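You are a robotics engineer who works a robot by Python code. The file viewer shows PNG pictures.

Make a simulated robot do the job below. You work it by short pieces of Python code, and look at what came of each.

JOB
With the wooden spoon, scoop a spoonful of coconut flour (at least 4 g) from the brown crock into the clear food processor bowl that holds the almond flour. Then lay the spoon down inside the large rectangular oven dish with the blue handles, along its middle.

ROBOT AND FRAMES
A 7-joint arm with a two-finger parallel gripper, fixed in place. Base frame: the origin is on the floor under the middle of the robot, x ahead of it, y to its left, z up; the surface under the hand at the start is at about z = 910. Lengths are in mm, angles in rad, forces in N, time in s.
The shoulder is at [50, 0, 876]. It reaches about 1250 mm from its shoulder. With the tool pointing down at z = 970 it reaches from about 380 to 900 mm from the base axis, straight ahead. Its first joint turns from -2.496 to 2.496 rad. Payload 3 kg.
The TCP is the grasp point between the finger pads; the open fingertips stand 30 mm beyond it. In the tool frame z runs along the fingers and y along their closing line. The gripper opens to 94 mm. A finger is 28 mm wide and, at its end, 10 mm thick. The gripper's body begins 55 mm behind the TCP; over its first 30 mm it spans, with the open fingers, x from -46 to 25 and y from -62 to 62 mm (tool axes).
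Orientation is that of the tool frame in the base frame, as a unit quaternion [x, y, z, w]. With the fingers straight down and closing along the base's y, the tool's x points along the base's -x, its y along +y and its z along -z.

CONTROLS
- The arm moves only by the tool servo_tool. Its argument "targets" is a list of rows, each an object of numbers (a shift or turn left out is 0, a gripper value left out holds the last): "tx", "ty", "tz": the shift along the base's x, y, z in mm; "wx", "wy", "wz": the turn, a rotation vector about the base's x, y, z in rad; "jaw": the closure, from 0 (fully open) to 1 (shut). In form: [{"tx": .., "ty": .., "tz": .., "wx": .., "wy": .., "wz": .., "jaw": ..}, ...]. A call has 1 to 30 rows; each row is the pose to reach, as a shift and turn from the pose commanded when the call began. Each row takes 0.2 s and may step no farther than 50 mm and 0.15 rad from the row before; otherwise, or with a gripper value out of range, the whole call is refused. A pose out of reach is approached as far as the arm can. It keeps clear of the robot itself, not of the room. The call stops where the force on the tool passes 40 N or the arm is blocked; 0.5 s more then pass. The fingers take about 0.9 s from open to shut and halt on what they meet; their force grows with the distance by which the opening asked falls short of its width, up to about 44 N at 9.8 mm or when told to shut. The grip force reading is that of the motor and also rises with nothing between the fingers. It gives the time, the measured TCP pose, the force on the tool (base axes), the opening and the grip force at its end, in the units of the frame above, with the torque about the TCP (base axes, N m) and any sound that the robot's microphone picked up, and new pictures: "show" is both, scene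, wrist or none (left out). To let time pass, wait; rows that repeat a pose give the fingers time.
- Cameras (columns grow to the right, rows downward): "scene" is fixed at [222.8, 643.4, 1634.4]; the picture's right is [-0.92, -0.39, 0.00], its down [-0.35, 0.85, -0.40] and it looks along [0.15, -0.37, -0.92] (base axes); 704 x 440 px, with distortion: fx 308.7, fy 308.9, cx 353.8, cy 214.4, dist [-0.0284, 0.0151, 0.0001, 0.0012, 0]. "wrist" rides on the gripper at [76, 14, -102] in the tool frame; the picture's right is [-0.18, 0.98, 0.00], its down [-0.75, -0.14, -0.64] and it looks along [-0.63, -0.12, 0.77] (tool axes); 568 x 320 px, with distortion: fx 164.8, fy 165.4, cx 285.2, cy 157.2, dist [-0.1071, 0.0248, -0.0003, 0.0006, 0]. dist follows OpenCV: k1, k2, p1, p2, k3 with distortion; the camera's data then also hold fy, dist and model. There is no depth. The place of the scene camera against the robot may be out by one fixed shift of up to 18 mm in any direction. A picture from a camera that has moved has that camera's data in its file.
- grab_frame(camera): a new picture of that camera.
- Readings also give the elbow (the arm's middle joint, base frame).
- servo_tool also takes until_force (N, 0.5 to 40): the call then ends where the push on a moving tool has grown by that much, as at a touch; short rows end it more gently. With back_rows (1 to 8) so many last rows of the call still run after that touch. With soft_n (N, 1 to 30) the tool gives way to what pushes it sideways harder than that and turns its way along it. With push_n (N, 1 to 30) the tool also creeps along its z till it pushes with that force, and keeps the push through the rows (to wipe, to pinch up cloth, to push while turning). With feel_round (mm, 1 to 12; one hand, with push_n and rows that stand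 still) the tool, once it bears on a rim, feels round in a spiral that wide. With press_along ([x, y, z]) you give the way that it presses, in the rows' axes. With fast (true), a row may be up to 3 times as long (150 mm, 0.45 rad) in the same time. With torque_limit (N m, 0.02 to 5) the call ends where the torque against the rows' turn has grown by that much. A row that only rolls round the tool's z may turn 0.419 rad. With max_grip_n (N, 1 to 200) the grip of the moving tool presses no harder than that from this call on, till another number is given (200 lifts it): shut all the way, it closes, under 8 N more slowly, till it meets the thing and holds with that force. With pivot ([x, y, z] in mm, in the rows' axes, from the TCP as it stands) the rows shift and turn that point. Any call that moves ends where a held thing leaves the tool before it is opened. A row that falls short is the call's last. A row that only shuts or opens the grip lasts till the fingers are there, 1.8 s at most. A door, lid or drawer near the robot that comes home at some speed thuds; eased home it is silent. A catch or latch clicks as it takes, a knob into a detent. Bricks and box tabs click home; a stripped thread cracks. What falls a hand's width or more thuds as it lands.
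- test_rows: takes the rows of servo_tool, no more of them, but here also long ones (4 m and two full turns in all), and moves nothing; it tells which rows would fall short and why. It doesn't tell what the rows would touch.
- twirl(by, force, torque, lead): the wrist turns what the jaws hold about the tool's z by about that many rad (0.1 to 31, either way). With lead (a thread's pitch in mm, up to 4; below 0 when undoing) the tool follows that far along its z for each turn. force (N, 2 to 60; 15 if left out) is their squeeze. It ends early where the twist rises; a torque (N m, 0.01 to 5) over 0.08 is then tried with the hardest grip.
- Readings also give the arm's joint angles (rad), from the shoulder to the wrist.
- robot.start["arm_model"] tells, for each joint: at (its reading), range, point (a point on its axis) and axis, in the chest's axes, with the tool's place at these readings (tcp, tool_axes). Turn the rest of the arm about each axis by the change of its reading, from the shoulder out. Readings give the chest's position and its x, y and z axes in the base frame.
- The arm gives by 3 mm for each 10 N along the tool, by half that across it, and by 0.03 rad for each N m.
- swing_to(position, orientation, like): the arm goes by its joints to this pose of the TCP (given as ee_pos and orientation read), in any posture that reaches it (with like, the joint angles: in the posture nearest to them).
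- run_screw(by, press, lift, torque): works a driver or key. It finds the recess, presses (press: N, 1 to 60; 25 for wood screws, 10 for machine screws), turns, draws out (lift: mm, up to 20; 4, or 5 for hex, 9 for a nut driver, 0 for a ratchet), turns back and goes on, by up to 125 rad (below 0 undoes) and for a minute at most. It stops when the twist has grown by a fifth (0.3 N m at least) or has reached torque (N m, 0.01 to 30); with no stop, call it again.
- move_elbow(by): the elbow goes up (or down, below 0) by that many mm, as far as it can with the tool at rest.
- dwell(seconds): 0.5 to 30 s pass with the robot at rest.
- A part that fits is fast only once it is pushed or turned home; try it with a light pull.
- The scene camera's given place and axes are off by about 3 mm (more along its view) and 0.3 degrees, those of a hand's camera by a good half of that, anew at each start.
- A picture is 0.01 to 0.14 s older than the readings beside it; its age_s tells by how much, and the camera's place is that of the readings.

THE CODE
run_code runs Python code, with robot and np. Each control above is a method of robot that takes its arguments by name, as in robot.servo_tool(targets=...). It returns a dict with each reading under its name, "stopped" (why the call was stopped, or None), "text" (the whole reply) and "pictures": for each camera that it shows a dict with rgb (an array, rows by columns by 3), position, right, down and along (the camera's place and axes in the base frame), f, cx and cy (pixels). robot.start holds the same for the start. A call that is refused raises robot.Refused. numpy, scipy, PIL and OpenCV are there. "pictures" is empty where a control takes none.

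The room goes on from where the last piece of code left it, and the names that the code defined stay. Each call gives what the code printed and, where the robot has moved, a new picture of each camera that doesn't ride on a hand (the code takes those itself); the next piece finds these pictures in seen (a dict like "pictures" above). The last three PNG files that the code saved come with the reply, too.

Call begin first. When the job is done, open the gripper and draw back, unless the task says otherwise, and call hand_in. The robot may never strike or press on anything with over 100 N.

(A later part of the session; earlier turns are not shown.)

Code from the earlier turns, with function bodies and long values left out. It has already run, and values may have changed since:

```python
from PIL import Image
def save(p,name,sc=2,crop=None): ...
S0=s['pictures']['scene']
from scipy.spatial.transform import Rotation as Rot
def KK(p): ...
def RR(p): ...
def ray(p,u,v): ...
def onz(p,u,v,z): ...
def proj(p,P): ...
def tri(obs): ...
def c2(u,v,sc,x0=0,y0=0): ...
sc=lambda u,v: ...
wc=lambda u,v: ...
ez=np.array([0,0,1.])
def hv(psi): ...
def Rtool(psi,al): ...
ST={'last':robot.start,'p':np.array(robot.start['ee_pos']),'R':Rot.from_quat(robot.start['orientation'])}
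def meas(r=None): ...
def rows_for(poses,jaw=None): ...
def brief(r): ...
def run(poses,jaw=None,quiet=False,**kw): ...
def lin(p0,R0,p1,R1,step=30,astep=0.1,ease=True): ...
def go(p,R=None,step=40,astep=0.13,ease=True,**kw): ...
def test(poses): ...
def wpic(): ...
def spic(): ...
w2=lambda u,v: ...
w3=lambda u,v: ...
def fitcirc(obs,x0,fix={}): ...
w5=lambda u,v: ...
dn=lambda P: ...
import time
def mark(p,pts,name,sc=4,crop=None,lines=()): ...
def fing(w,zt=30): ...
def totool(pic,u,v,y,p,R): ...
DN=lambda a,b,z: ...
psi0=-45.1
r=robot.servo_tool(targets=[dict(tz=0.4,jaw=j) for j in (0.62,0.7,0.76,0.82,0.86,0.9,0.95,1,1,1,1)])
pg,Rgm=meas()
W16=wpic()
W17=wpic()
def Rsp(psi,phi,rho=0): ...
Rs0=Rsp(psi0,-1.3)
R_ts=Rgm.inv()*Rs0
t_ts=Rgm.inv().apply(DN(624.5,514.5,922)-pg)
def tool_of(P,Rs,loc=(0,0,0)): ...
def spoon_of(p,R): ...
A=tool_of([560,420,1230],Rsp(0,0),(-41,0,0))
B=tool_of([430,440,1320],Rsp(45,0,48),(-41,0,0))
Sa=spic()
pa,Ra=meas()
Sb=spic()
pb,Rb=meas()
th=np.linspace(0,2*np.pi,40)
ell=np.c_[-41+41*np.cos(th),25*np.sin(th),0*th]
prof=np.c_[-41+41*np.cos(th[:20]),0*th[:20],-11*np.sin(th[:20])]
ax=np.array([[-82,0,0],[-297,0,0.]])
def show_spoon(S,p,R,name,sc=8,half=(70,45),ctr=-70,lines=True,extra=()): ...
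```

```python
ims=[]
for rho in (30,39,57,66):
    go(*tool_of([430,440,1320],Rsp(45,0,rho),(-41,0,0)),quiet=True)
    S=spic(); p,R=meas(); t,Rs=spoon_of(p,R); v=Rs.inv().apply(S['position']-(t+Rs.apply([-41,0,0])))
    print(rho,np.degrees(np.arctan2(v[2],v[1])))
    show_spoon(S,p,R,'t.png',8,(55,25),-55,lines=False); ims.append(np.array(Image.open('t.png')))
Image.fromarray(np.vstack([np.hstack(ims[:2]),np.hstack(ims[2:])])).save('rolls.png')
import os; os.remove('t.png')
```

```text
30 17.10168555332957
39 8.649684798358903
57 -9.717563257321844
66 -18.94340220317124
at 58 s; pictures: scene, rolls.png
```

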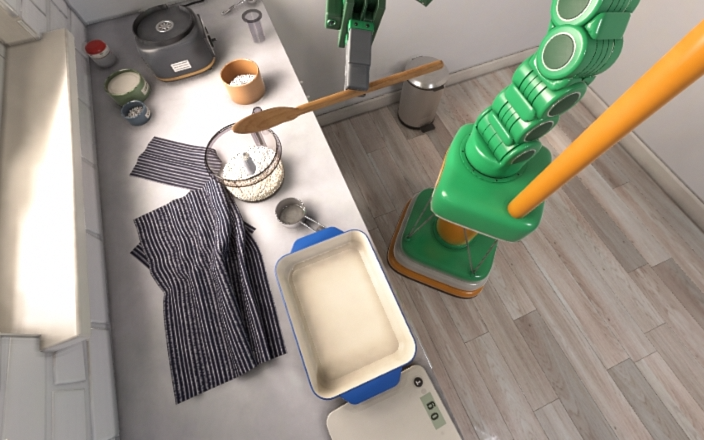

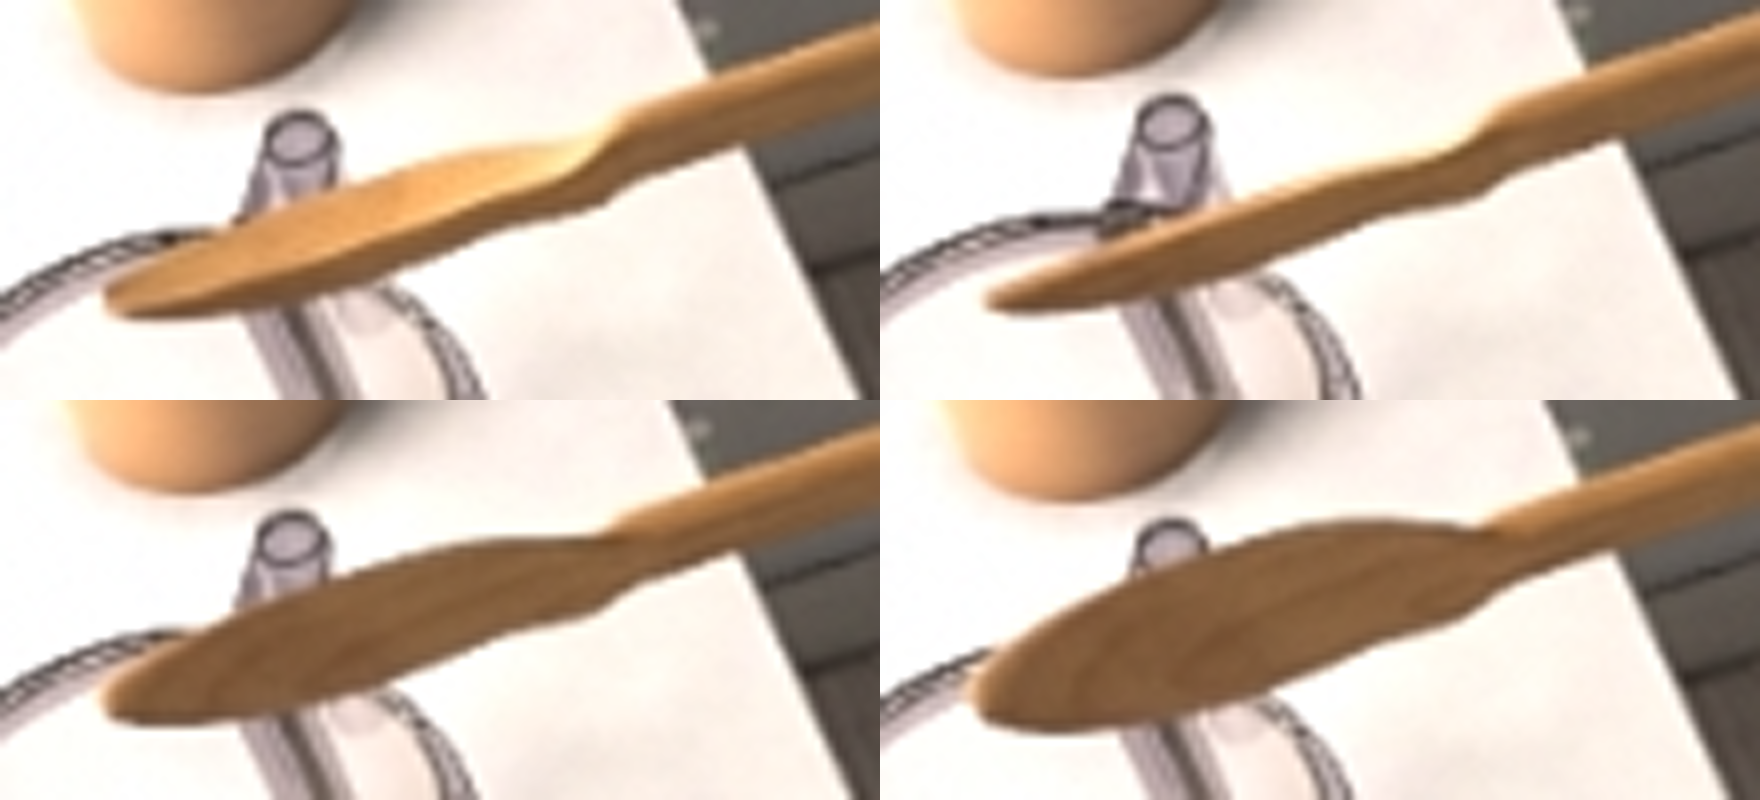

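```python
R_ts=R_ts*Rot.from_euler('x',7,degrees=True)
C=np.array([811.3,94.4,0]);RIN=51.5;ROUT=55.5;ZR=988.5;ZF=915
# spoon point cloud
xs=np.array([0,-2,-5,-10,-20,-35,-50,-60,-70,-76,-82]); zb=np.array([-1,-2.5,-3.5,-5,-7,-8.5,-7.5,-6.5,-7.5,-8,-5.5])
pts=[]
for x in np.arange(0,-82.1,-2):
    w=24.5*np.sqrt(max(1-((x+41)/41)**2,0)); b=np.interp(-x,-xs,zb)
    for s in np.linspace(-1,1,9): pts.append([x,s*w,-1+(b+1)*(1-s*s)])
for x in np.arange(-82,-160,-2):
    for a in np.linspace(np.pi,2*np.pi,5): pts.append([x,5.4*np.cos(a),5.4*np.sin(a)])
SP=np.array(pts)
def clear(tip,Rs):
    P=tip+Rs.apply(SP); r=np.linalg.norm(P[:,:2]-C[:2],axis=1); near=((P[:,:2]-C[:2])@Rs.apply([1,0,0])[:2])<0
    dr=np.maximum(RIN-r,r-ROUT); dz=P[:,2]-ZR
    dist=np.where((dr>0)&(dz>0),np.hypot(dr,dz),np.maximum(dr,dz))
    under=(r>RIN)&(dz<0); dist=np.where(under,np.maximum(RIN-r,dz),dist)
    return (dist[near].min() if near.any() else 99),(dist[~near].min() if (~near).any() else 99),P[:,2].min()-ZF
PSI=90
def tipP(a,z,b=0): return C+hv(PSI)*a+hv(PSI+90)*b+ez*z
def minpitch(a,z,cl=3):
    for ph in np.arange(-5,90,0.25):
        if clear(tipP(a,z),Rsp(PSI,ph))[0]>=cl: return ph
for a,z in [(-25,918),(-20,918),(-10,918),(0,918),(20,918),(40,919),(50,919),(50,930),(50,940),(50,950),(50,970),(50,990),(50,1000)]:
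    ph=minpitch(a,z); print(a,z,ph,np.round(clear(tipP(a,z),Rsp(PSI,ph)),1))
print('pusher',onz(S0,*sc(757,155),910),'base corner',onz(S0,*sc(575,262),910),onz(S0,*sc(375,320),910))
go(*tool_of([520,400,1260],Rsp(60,0),(-41,0,0)),quiet=True)
WP=tool_of(C+ez*1015,Rsp(PSI,0),(-41,0,0))
test([tool_of(C+ez*1200,Rsp(PSI,0),(-41,0,0)),WP,tool_of(tipP(-15,1010),Rsp(PSI,70)),tool_of(tipP(-15,918),Rsp(PSI,70)),tool_of(tipP(50,918),Rsp(PSI,38)),WP])
```

```text
-25 918 77.75 [ 3.1 99.   2.8]
-20 918 74.25 [ 3.2 99.   2.7]
-10 918 66.0 [ 3.2 99.   2.6]
0 918 59.5 [ 3.3 99.   2.5]
20 918 49.5 [ 3.2 28.2  2.4]
40 919 41.5 [ 3.2 12.2  3.3]
50 919 38.5 [3.5 2.1 3.2]
50 930 34.25 [ 3.5  2.1 14.1]
50 940 30.0 [ 3.4  2.  23.8]
50 950 25.25 [ 3.1  1.9 33.6]
50 970 15.0 [ 3.1  1.8 52.8]
50 990 4.0 [ 3.2  1.6 69. ]
50 1000 -1.5 [ 3.3  9.6 75. ]
pusher [ 903.18 -131.91  910.  ] base corner [977.59  37.32 910.  ] [1091.72  153.47  910.  ]
every row is in reach
at 62 s; pictures: scene
```

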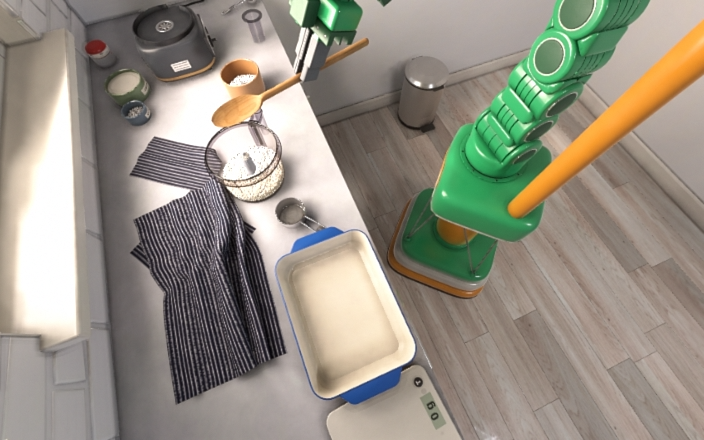

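```python
go(*tool_of(C+ez*1150,Rsp(PSI,0),(-41,0,0)),quiet=True)
go(*WP,step=25)
def weigh(n,sec=0.5):
    t0=time.time();F=[];T=[];M=[]
    for i in range(n):
        r=robot.dwell(seconds=sec); F.append(r['wrist_force']);T.append(r['ft_torque']);M.append(r['mean force'])
    ST['last']=r
    F,T,M=map(np.array,(F,T,M))
    print('real s',round(time.time()-t0,1),'t',r['time_s'],'M',np.round(M.mean(0)*1000),'+-',np.round(M.std(0)/np.sqrt(n)*1000),'mN  T',np.round(T.mean(0)*1000,1),'+-',np.round(T.std(0)/np.sqrt(n)*1000,1),'mNm')
    return F,T,M
a1=weigh(20); a2=weigh(3,10)
S=spic(); p,R=meas()
circ=lambda r,z:np.c_[C[0]+r*np.cos(th),C[1]+r*np.sin(th),z+0*th]
show_spoon(S,p,R,'a.png',10,(50,40),-50,extra=[circ(ROUT,ZR)])
```

```text
t 68.2 pos [807.7, -41.2, 1038.0] F [-1.3, -0.2, -1.3] T [-0.05, -0.01, 0.01] w 10.2 40.9 stop None q [-0.11, 0.288, 0.229, 0.178, 0.138, 0.501, -1.85] {}
  err [ 0.28  0.82 -2.55] [-0.1   0.18  0.01]
real s 14.9 t 78.4 M [-133.  -13. -434.] +- [50. 74. 36.] mN  T [-22.    0.    4.5] +- [4.  4.2 5.1] mNm
real s 33.3 t 108.4 M [  57.   13. -460.] +- [14. 21. 22.] mN  T [-13.3  -6.7   0. ] +- [ 5.4 21.3 12.5] mNm
at 108 s; pictures: scene, a.png
```

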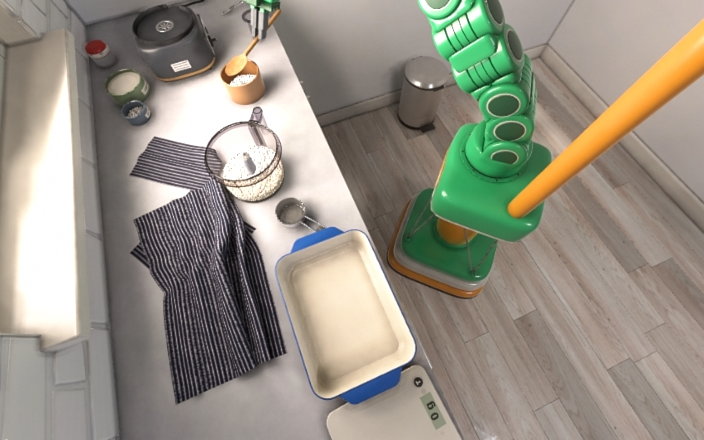

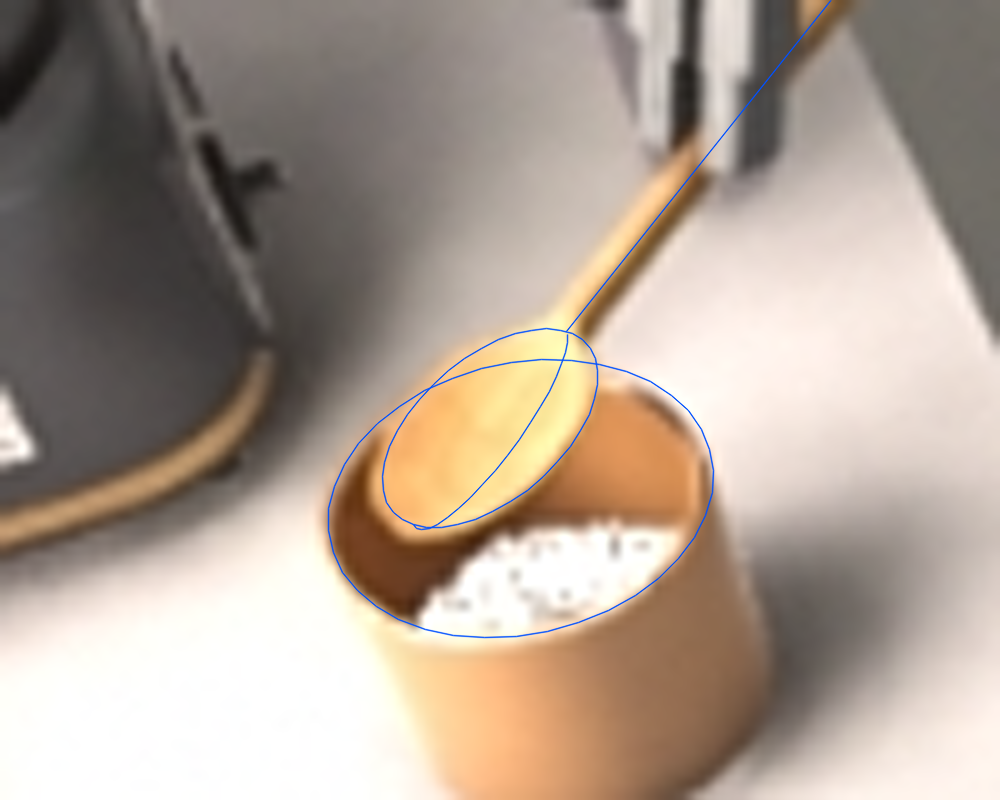

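```python
def spath(keys,step=4,astep=2.5):
    # keys: (a,z,phi[,b,rho]) of the tip; returns tool poses
    K=[np.array(list(k)+[0]*(5-len(k)),float) for k in keys]; out=[]
    for k0,k1 in zip(K[:-1],K[1:]):
        n=int(np.ceil(max(np.linalg.norm((k1-k0)[[0,1,3]])/step,np.abs(k1-k0)[[2,4]].max()/astep,1)))
        for i in range(1,n+1):
            k=k0+(k1-k0)*i/n; out.append(tool_of(tipP(k[0],k[1],k[3]),Rsp(PSI,k[2],k[4])))
    return out
def state():
    t,Rs=spoon_of(*meas()); e=Rs.as_euler('ZYX',degrees=True)
    print('tip a,b,z',np.round([(t-C)@hv(PSI),(t-C)@hv(PSI+90),t[2]],1),'psi,phi,rho',np.round(e,1),'clear',np.round(clear(t,Rs),1))
run(spath([(41,1015,0),(30,1020,15),(-10,1010,68)],10,5)); state()
run(spath([(-10,1010,68),(-10,950,68)],8,5)); state()
S=spic(); p,R=meas(); show_spoon(S,p,R,'a.png',10,(50,45),-50,extra=[circ(ROUT,ZR)])
Wx=wpic(); save(Wx,'w.png',4,(160,60,460,220))
```

```text
t 111.5 pos [807.8, 43.2, 1182.4] F [-0.1, 0.5, -0.3] T [0.02, 0.05, 0.0] w 10.2 41.1 stop None q [-0.063, 0.319, -0.18, 0.077, -0.6, 0.649, -1.517] {}
  err [ 0.38  1.57 -1.67] [ 0.14  0.13 -0.13]
tip a,b,z [  -8.    -0.1 1008.4] psi,phi,rho [90.2 67.9  0.3] clear [42.3 99.  93. ]
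t 113.5 pos [807.0, 42.6, 1123.7] F [-0.2, 0.0, 0.3] T [-0.02, 0.02, -0.03] w 10.2 41.0 stop None q [-0.072, 0.309, -0.182, 0.134, -0.555, 0.593, -1.398] {}
  err [-0.42  0.97 -0.37] [ 0.14  0.13 -0.13]
tip a,b,z [ -8.6   0.7 949.7] psi,phi,rho [90.2 67.9  0.3] clear [15.3 99.  34.3]
at 114 s; pictures: scene, a.png, w.png
```

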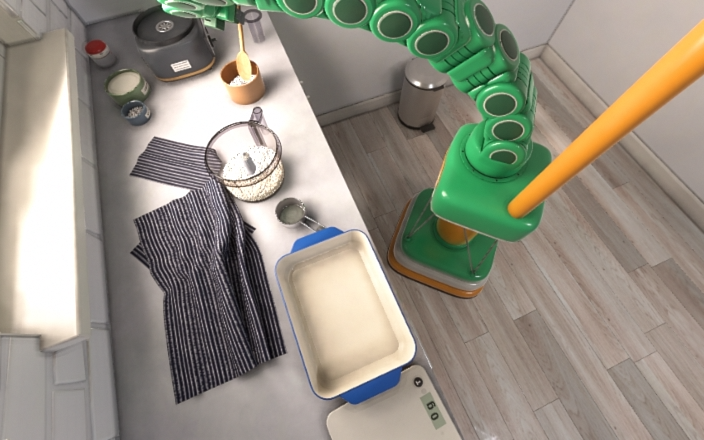

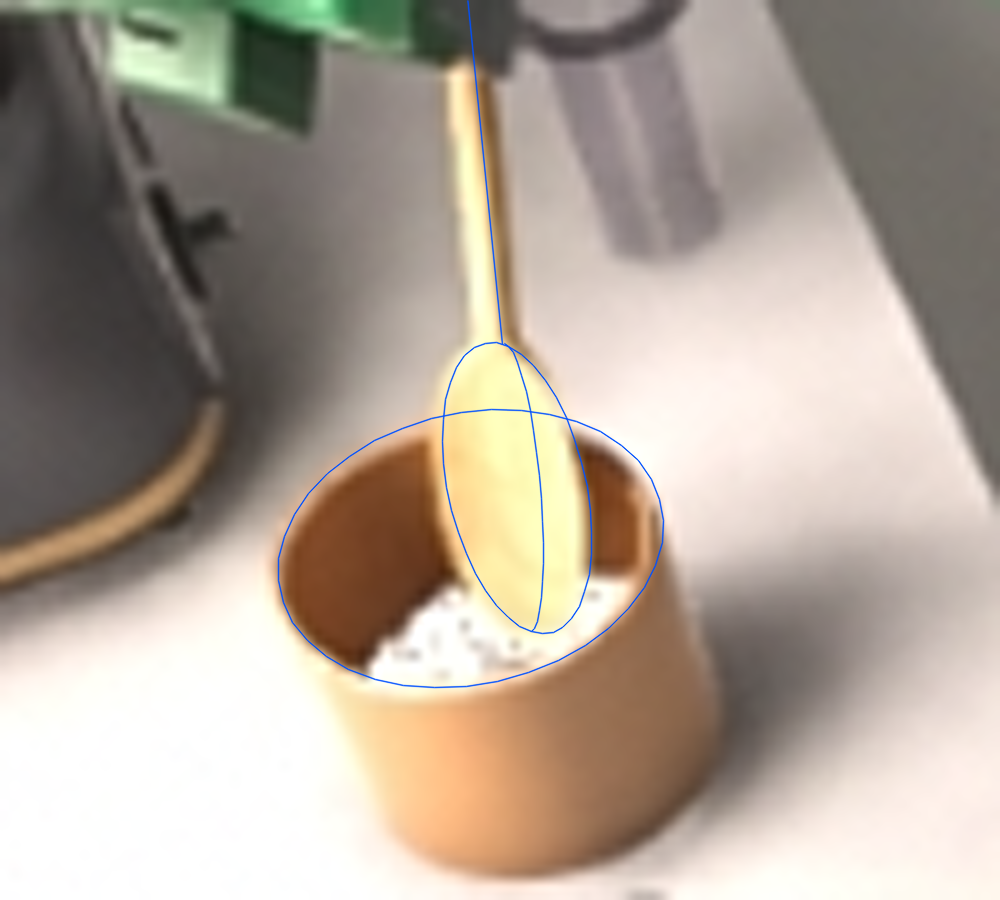

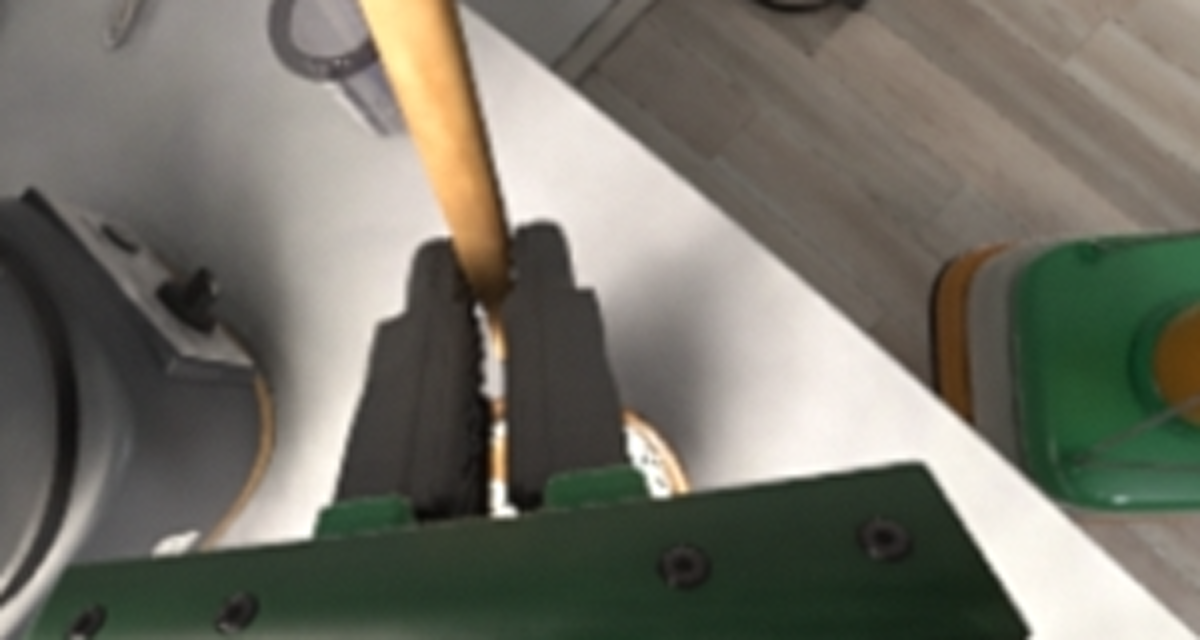

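```python
def slip():
    W=wpic()['rgb'].astype(float); out=[]
    for row in (5,40,80):
        l=W[row,200:310]; m=(l[:,0]-l[:,2])/(l[:,0]+1)>0.3; i=np.where(m)[0]
        out.append((int(i.min())+200,int(i.max())+200) if len(i) else None)
    l=W[160:190,283:286].mean(1); m=(l[:,0]-l[:,2])/(l[:,0]+1)>0.25
    print('handle edges',out,'bowl rows',np.where(m)[0]+160)
slip()
r=run(spath([(-10,950,68),(-9,930,68)],2.5),until_force=2); state()
if not r['stopped']:
    r=run(spath([(-9,930,68),(-7,913,68)],1.0),until_force=2); state()
x=weigh(3); slip()
```

```text
handle edges [(243, 259), (245, 268), (257, 277)] bowl rows [160 161 162 163 164 171 172 173 174 175 176 177 178 179]
t 115.7 pos [809.3, 43.4, 1101.2] F [0.3, -1.1, -0.9] T [0.01, 0.02, -0.01] w 10.2 41.7 stop None q [-0.072, 0.309, -0.183, 0.147, -0.548, 0.579, -1.365] {}
  err [ 1.88  0.77 -2.87] [ 0.21  0.21 -0.16]
tip a,b,z [ -7.6  -1.4 927.3] psi,phi,rho [90.4 67.8  0.6] clear [ 9.7 99.  11.9]
time_s: 119.4
ee_pos: [808.7, 44.9, 1091.6]
orientation: [0.684, -0.624, 0.297, 0.235]
wrist_force: [-0.3, -0.4, 0.6]
ft_torque: [0.12, -0.02, 0.0]
grip_width: 10.2
gripper_force: 41.0
joint angles: [-0.072, 0.311, -0.187, 0.154, -0.545, 0.571, -1.342]
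elbow: [520.9, 161.5, 1317.5]
joints allow a turn about the tool's z of: [4.363, -1.571]
chest position: [-0.2, 0.8, 961.2]
chest axes: [[1.0, 0.0, -0.0001], [0.0, 1.0, 0.0], [0.0001, 0.0, 1.0]]
stopped in row 15: the force on the tool changed by as much as was asked; the commanded pose now lies on the row's line, as far along as the tool got
tip a,b,z [ -6.5  -1.2 917.6] psi,phi,rho [90.  67.9  0.1] clear [ 9.  99.   2.2]
real s 7.1 t 121.3 M [-210.    3. 1547.] +- [116.  98.  69.] mN  T [93.3 10.   6.7] +- [7.2 8.2 7.2] mNm
handle edges [(228, 259), (244, 268), (257, 277)] bowl rows [160 161 170 171 172 173 174 175 176 177 178 179]
at 122 s; pictures: scene
```

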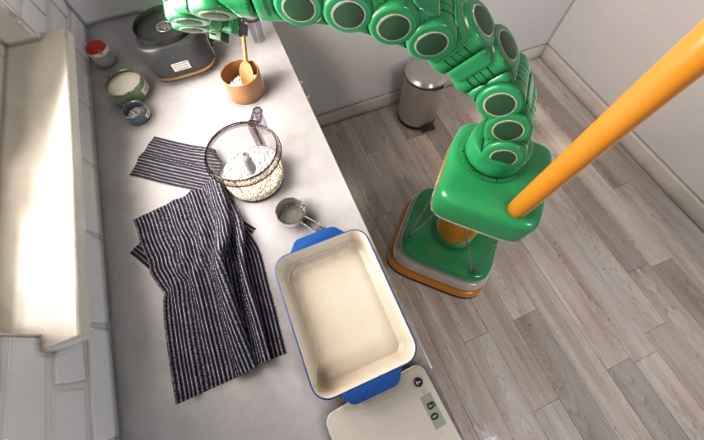

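```python
ZF=917
def cur():
    t,Rs=spoon_of(ST['p'],ST['R']); e=Rs.as_euler('ZYX',degrees=True); return ((t-C)@hv(PSI),t[2],e[1],(t-C)@hv(PSI+90),e[2])
def sgo(a,z,ph=None,b=0,rho=0,step=2,astep=1.5,uf=2,cl=3.5):
    if ph is None: ph=minpitch(a,z,cl)
    kw=dict(until_force=uf) if uf else {}
    r=run(spath([cur(),(a,z,ph,b,rho)],step,astep),quiet=True,**kw)
    print('->',a,z,ph,'F',r['wrist_force'],'T',r['ft_torque'],end=' | '); state(); return r
r=sgo(-6,921,68,uf=None)
for a in (2,12,22,32,40):
    r=sgo(a,921)
    if r['stopped']: break
slip()
S=spic(); p,R=meas(); show_spoon(S,p,R,'a.png',10,(50,45),-50,extra=[circ(ROUT,ZR)])
```

```text
-> -6 921 68 F [-0.3, -0.1, -0.4] T [0.06, -0.01, 0.0] | tip a,b,z [ -6.9   0.9 918.1] psi,phi,rho [89.7 68.  -0.2] clear [ 8.7 99.   0.7]
-> 2 921 57.75 F [0.2, 0.4, -0.3] T [0.03, 0.02, 0.0] | tip a,b,z [  0.9   0.9 920.3] psi,phi,rho [90.  58.   0.1] clear [ 3.  50.6  2.8]
-> 12 921 52.5 F [-0.1, -0.7, -0.9] T [-0.05, -0.02, 0.0] | tip a,b,z [ 11.5   1.  920.6] psi,phi,rho [90.  52.5 -0.3] clear [ 3.4 31.   3. ]
-> 22 921 47.75 F [0.4, 0.0, -0.5] T [0.0, -0.01, -0.02] | tip a,b,z [ 20.9   1.3 921.1] psi,phi,rho [90.4 47.7  0.2] clear [ 2.9 26.7  3.4]
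-> 32 921 43.75 F [0.1, 0.6, -0.2] T [-0.03, 0.0, -0.01] | tip a,b,z [ 32.1   2.  923.1] psi,phi,rho [90.1 43.8  0.1] clear [ 5.2 20.   5.4]
-> 40 921 41.0 F [0.5, 0.3, -0.1] T [-0.05, -0.01, -0.02] | tip a,b,z [ 39.6   1.  920.2] psi,phi,rho [90.1 41.1  0.2] clear [ 3.  12.6  2.4]
handle edges [(228, 259), (243, 268), (258, 277)] bowl rows [170 171 172 173 174 175 176 177 178 179]
at 134 s; pictures: scene, a.png
```

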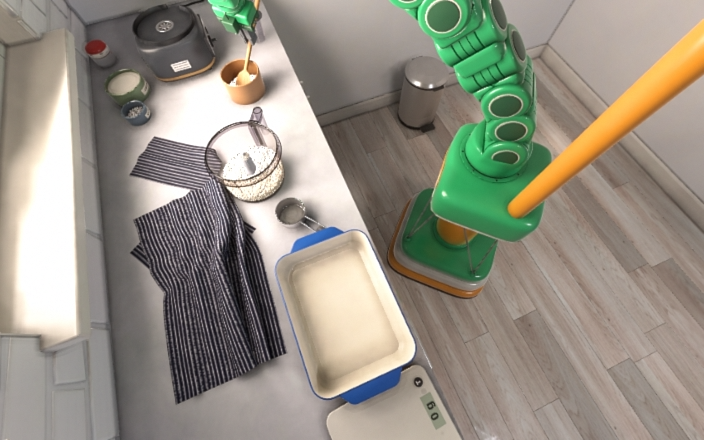

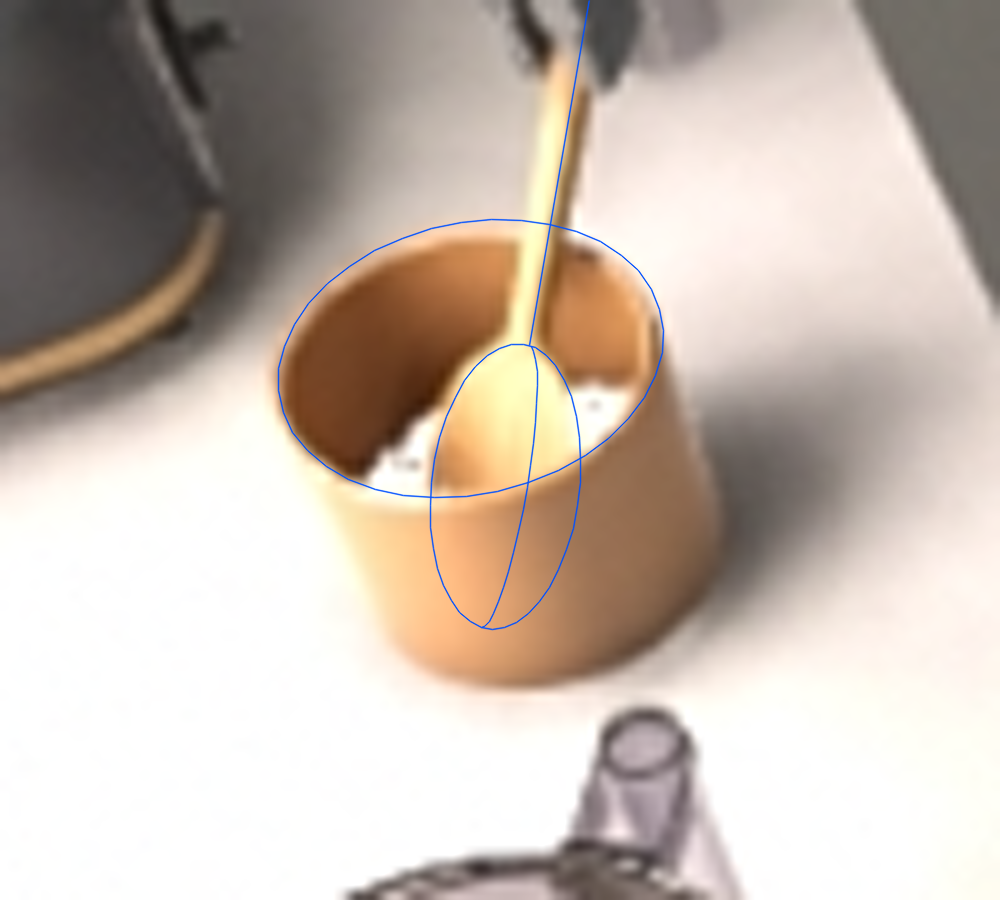

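```python
for a in (45,48,50.5):
    r=sgo(a,921.5,step=1,uf=1.2,cl=3)
    x=weigh(4)
    if r['stopped']: break
```

```text
-> 45 921.5 39.0 F [-0.2, -0.4, -0.4] T [-0.1, -0.04, -0.05] | tip a,b,z [ 43.2   1.4 919.9] psi,phi,rho [90.  39.1  0.2] clear [1.3 8.9 2.1]
real s 9.8 t 141.4 M [  60. -270. -132.] +- [67. 73. 10.] mN  T [-25. -10.   0.] +- [11.5  7.1  3.5] mNm
-> 48 921.5 38.0 F [-0.4, -0.9, -0.4] T [-0.06, -0.01, -0.05] | tip a,b,z [ 45.8   1.  921.4] psi,phi,rho [90.  38.2  0. ] clear [2.  6.3 3.6]
real s 9.9 t 145.1 M [ -40. -550. -322.] +- [ 31. 111.  41.] mN  T [-57.5 -10.    0. ] +- [11.4  6.1  7.9] mNm
time_s: 146.6
ee_pos: [805.7, 18.8, 1050.0]
orientation: [0.721, -0.68, 0.124, 0.047]
wrist_force: [-0.2, -0.7, -1.3]
ft_torque: [-0.11, 0.01, -0.03]
grip_width: 10.2
gripper_force: 41.2
joint angles: [-0.15, 0.274, 0.019, 0.206, -0.279, 0.473, -1.475]
elbow: [519.2, 58.0, 1354.3]
joints allow a turn about the tool's z of: [4.363, -1.396]
chest position: [-0.2, 0.8, 961.2]
chest axes: [[1.0, 0.0, -0.0001], [0.0, 1.0, 0.0], [0.0001, 0.0, 1.0]]
stopped in row 3: the force on the tool changed by as much as was asked; the commanded pose now lies on the row's line, as far along as the tool got
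-> 50.5 921.5 37.25 F [-0.2, -0.7, -1.3] T [-0.11, 0.01, -0.03] | tip a,b,z [ 49.4   1.4 921.6] psi,phi,rho [89.9 37.6 -0. ] clear [3.2 2.7 3.8]
real s 7.2 t 149.2 M [  192. -1032.  -190.] +- [110. 107.  66.] mN  T [-65.  -37.5 -20. ] +- [10.3  6.5 11.2] mNm
at 149 s; pictures: scene
```

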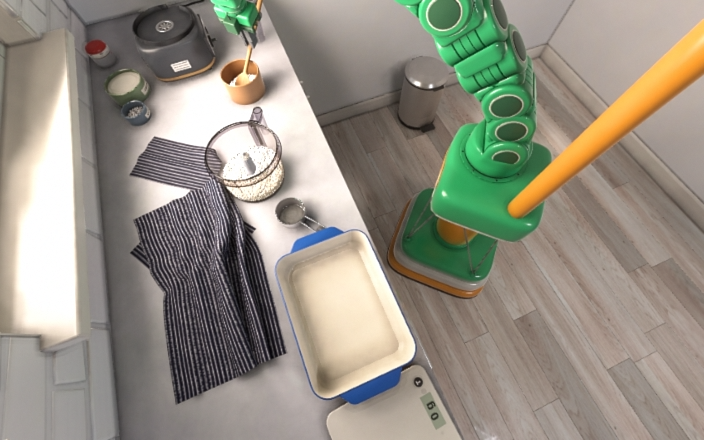

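```python
for z in (927,934,942,952,965,980,992):
    r=sgo(48.5,z,step=2,uf=2.5,cl=3)
    if r['stopped']: break
else:
    sgo(46,1003,0,uf=None); sgo(41,1015,0,uf=None)
slip()
S=spic(); p,R=meas(); show_spoon(S,p,R,'a.png',12,(40,35),-40,lines=False)
Wx=wpic(); save(Wx,'w.png',8,(240,120,340,200))
```

```text
-> 48.5 927 35.75 F [0.7, 0.0, -1.1] T [-0.07, 0.01, -0.01] | tip a,b,z [ 49.4  -0.9 927.5] psi,phi,rho [90.1 35.5  0.1] clear [3.4 2.7 9.6]
-> 48.5 934 33.0 F [0.1, -0.1, -0.5] T [-0.06, -0.04, 0.0] | tip a,b,z [ 47.9  -1.6 934.7] psi,phi,rho [90.  32.8  0. ] clear [ 3.2  4.2 16.7]
-> 48.5 942 29.5 F [-0.2, -0.3, 0.2] T [-0.05, 0.0, -0.02] | tip a,b,z [ 49.1   0.6 941.5] psi,phi,rho [90.1 29.2 -0. ] clear [ 2.7  2.9 23.3]
-> 48.5 952 24.75 F [0.9, -0.6, -0.2] T [-0.05, -0.01, 0.0] | tip a,b,z [ 49.2   1.2 951.4] psi,phi,rho [90.2 24.8  0.1] clear [ 3.4  2.7 33. ]
-> 48.5 965 18.0 F [0.1, -0.3, 0.3] T [0.0, -0.02, 0.01] | tip a,b,z [ 48.1  -0.1 966.4] psi,phi,rho [90.1 17.9 -0.2] clear [ 4.2  3.7 47.6]
-> 48.5 980 9.75 F [0.5, 0.4, 0.1] T [-0.06, 0.0, -0.01] | tip a,b,z [ 49.   -0.2 979.7] psi,phi,rho [90.4  9.7  0. ] clear [ 2.9  2.7 59.1]
-> 48.5 992 3.0 F [0.5, -0.3, -0.3] T [-0.04, 0.01, -0.03] | tip a,b,z [ 48.    0.1 993.7] psi,phi,rho [90.1  2.4 -0. ] clear [ 4.1  5.5 69.8]
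-> 46 1003 0 F [0.1, 0.0, -0.5] T [-0.03, -0.04, 0.01] | tip a,b,z [  46.2   -0.  1003.2] psi,phi,rho [90.2 -0.1  0.1] clear [ 9.1 14.2 77.7]
-> 41 1015 0 F [-0.3, -0.1, -0.3] T [-0.05, 0.01, 0.0] | tip a,b,z [  41.2   -0.2 1015.1] psi,phi,rho [90.   0.   0.1] clear [21.2 27.  89.6]
handle edges [(229, 259), (243, 268), (258, 277)] bowl rows [160 161 162 163 164 165 166 167 168 169 170 171 172 173 174 175 176 177 178 179 180]
at 167 s; pictures: scene, a.png, w.png
```

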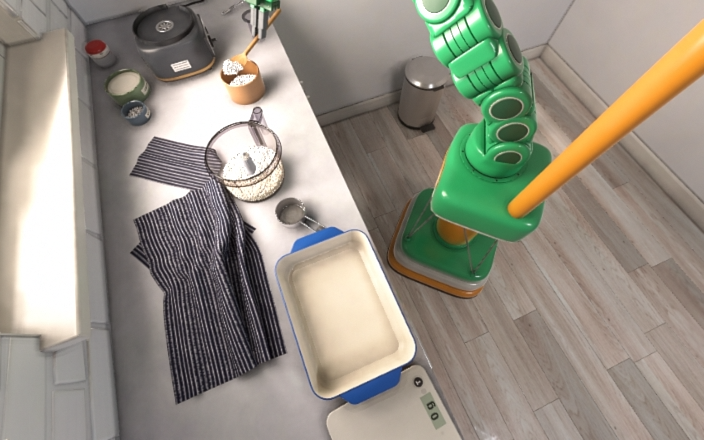

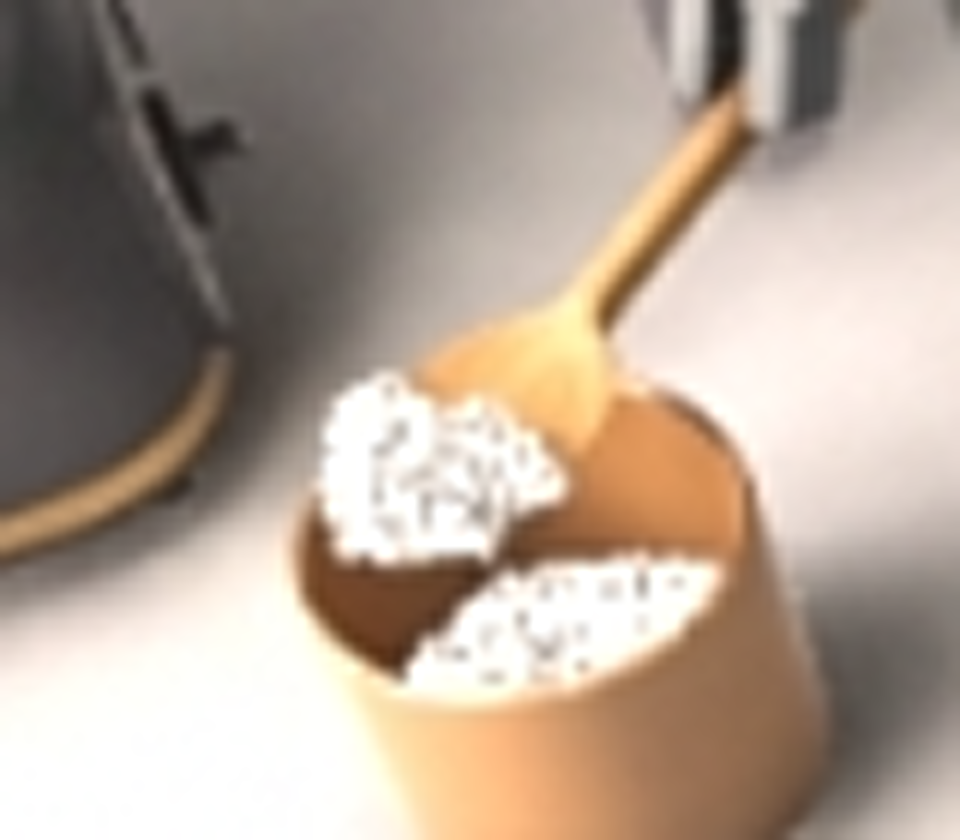

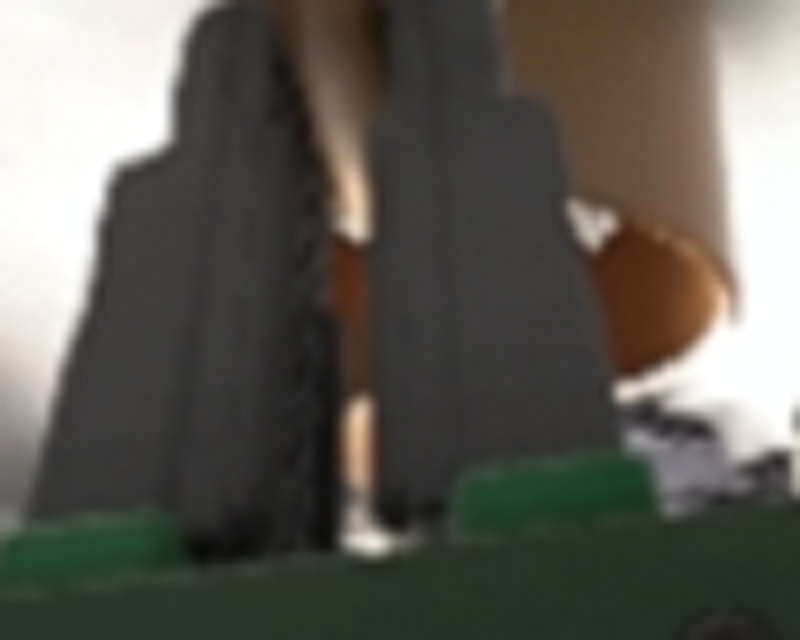

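```python
L1=weigh(150)
S=spic(); p,R=meas(); show_spoon(S,p,R,'a.png',12,(40,35),-40,lines=False)
```

```text
real s 125.0 t 243.7 M [ -35.  -21. -549.] +- [16. 19. 16.] mN  T [-29.5  -0.7   0.7] +- [1.6 1.7 1.7] mNm
at 244 s; pictures: scene, a.png
```

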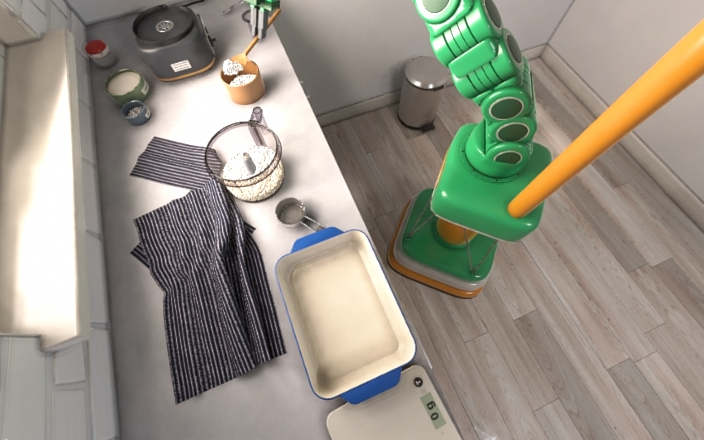

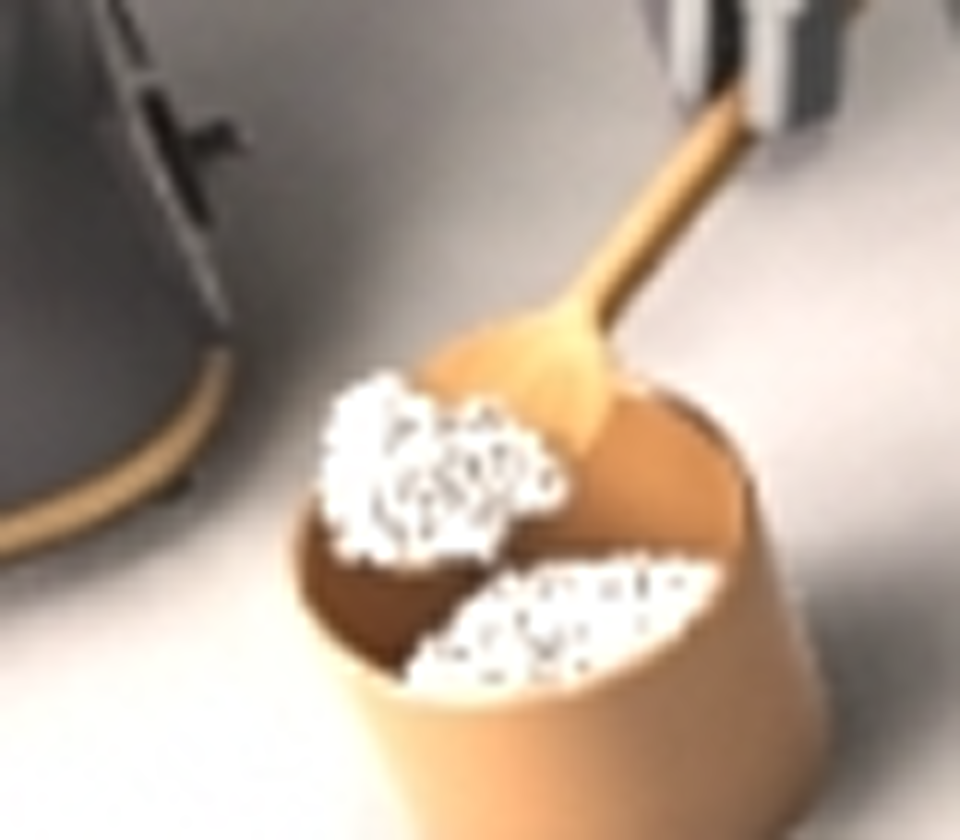

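```python
def bgo(P,psi,ph,rho=0,loc=(-41,0,0),**kw): return go(*tool_of(P,Rsp(psi,ph,rho),loc),**kw)
bgo(C+ez*1015-hv(PSI)*12,PSI,-5,step=5,astep=0.03,quiet=True)
p0,R0=ST['p'].copy(),ST['R']
run([(p0+np.array(o,float),R0) for o in [(5,0,0),(-5,0,0),(5,0,0),(0,0,0),(0,-5,0),(0,4,0),(0,-5,0),(0,0,0),(0,0,0)]])
S3=spic(); p,R=meas(); show_spoon(S3,p,R,'a.png',12,(40,35),-40,lines=False)
bgo(C+ez*1072-hv(PSI)*12,PSI,-5,step=8)
S4=spic(); p,R=meas(); show_spoon(S4,p,R,'b.png',12,(40,35),-40,lines=False)
PB=np.array([629,352,0.])
test([tool_of(PB+[38,-16,1072],Rsp(PSI,-5),(-41,0,0)),tool_of(PB+[38,20,1030],Rsp(PSI,25)),tool_of(PB+[38,5,995],Rsp(PSI,75))])
```

```text
t 247.6 pos [808.9, -56.8, 1027.4] F [0.1, 0.3, -1.2] T [-0.01, -0.01, -0.02] w 10.3 41.1 stop None q [-0.225, 0.304, 0.335, 0.141, 0.124, 0.534, -1.915] {}
  err [ 1.48 -1.07 -1.16] [0.39 0.21 0.12]
t 250.3 pos [807.7, -56.1, 1084.9] F [0.5, -0.5, -1.3] T [0.0, -0.02, 0.04] w 10.3 41.6 stop None q [-0.223, 0.302, 0.316, 0.106, 0.145, 0.581, -1.861] {}
  err [ 0.28 -0.37 -0.66] [0.29 0.16 0.02]
would fall short: row 3 (row 3: joint 6 at its end (1 is at the shoulder); short by 32.0 mm and 0.227 rad; no clear posture reaches the last pose from here; it does with the tool turned by [0.017, -0.157, 0.209] rad about the base axes)
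at 250 s; pictures: scene, a.png, b.png
```

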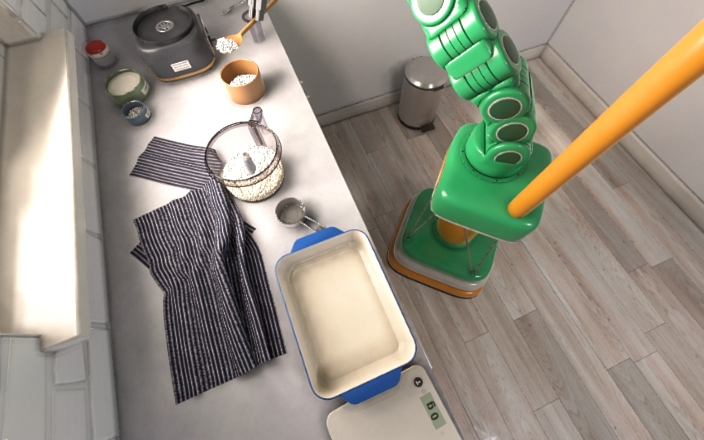

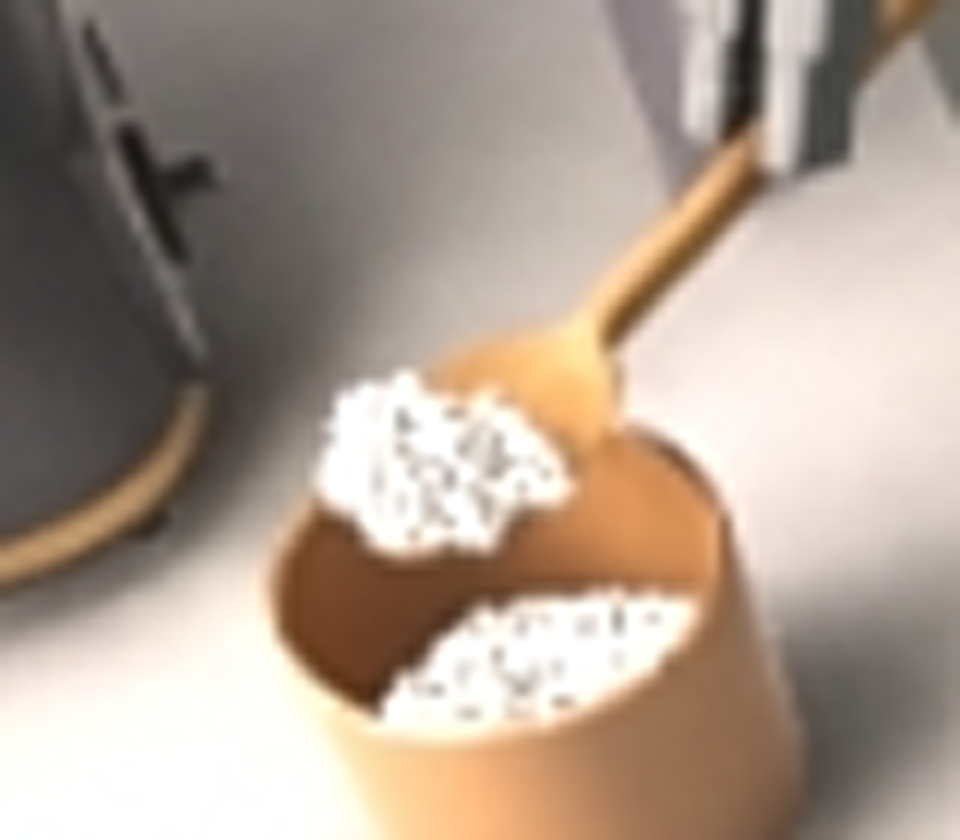

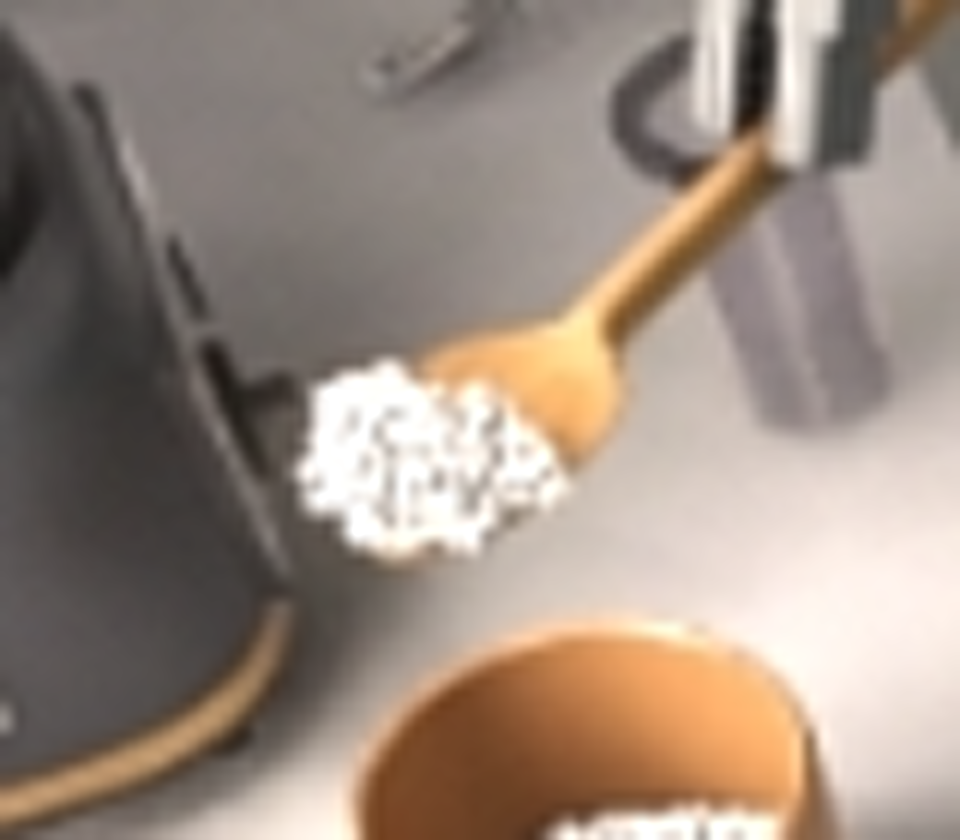

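```python
H=120; PP=PB+hv(210)*37
test([tool_of(PP-hv(H)*16+ez*1088,Rsp(H,-5),(-41,0,0)),tool_of(PP+hv(H)*20+ez*1030,Rsp(H,25)),tool_of(PP+hv(H)*5+ez*995,Rsp(H,80))])
bgo(C+ez*1088-hv(PSI)*12,PSI,-5,step=6,quiet=True)
# smooth path of the spoon's bowl
b0=C+ez*1088-hv(PSI)*12; b1=PP-hv(H)*12+ez*1088
ss=np.linspace(0,1,31)[1:]; ss=.5-.5*np.cos(np.pi*ss)
run([tool_of(b0+(b1-b0)*s,Rsp(PSI+(H-PSI)*s,-5),(-41,0,0)) for s in ss])
S5=spic(); p,R=meas(); show_spoon(S5,p,R,'a.png',10,(50,45),-40,lines=False)
save(S5,'s.png',5,(170,30,350,220))
```

```text
every row is in reach
t 257.7 pos [670.2, 200.5, 1101.1] F [-0.1, 0.6, -1.2] T [-0.03, 0.04, 0.02] w 10.3 41.4 stop None q [-0.365, 0.197, 0.211, 0.271, 0.168, 0.503, -1.99] {}
  err [ 1.54 -1.05 -0.46] [ 0.16  0.03 -0.09]
at 258 s; pictures: scene, a.png, s.png
```

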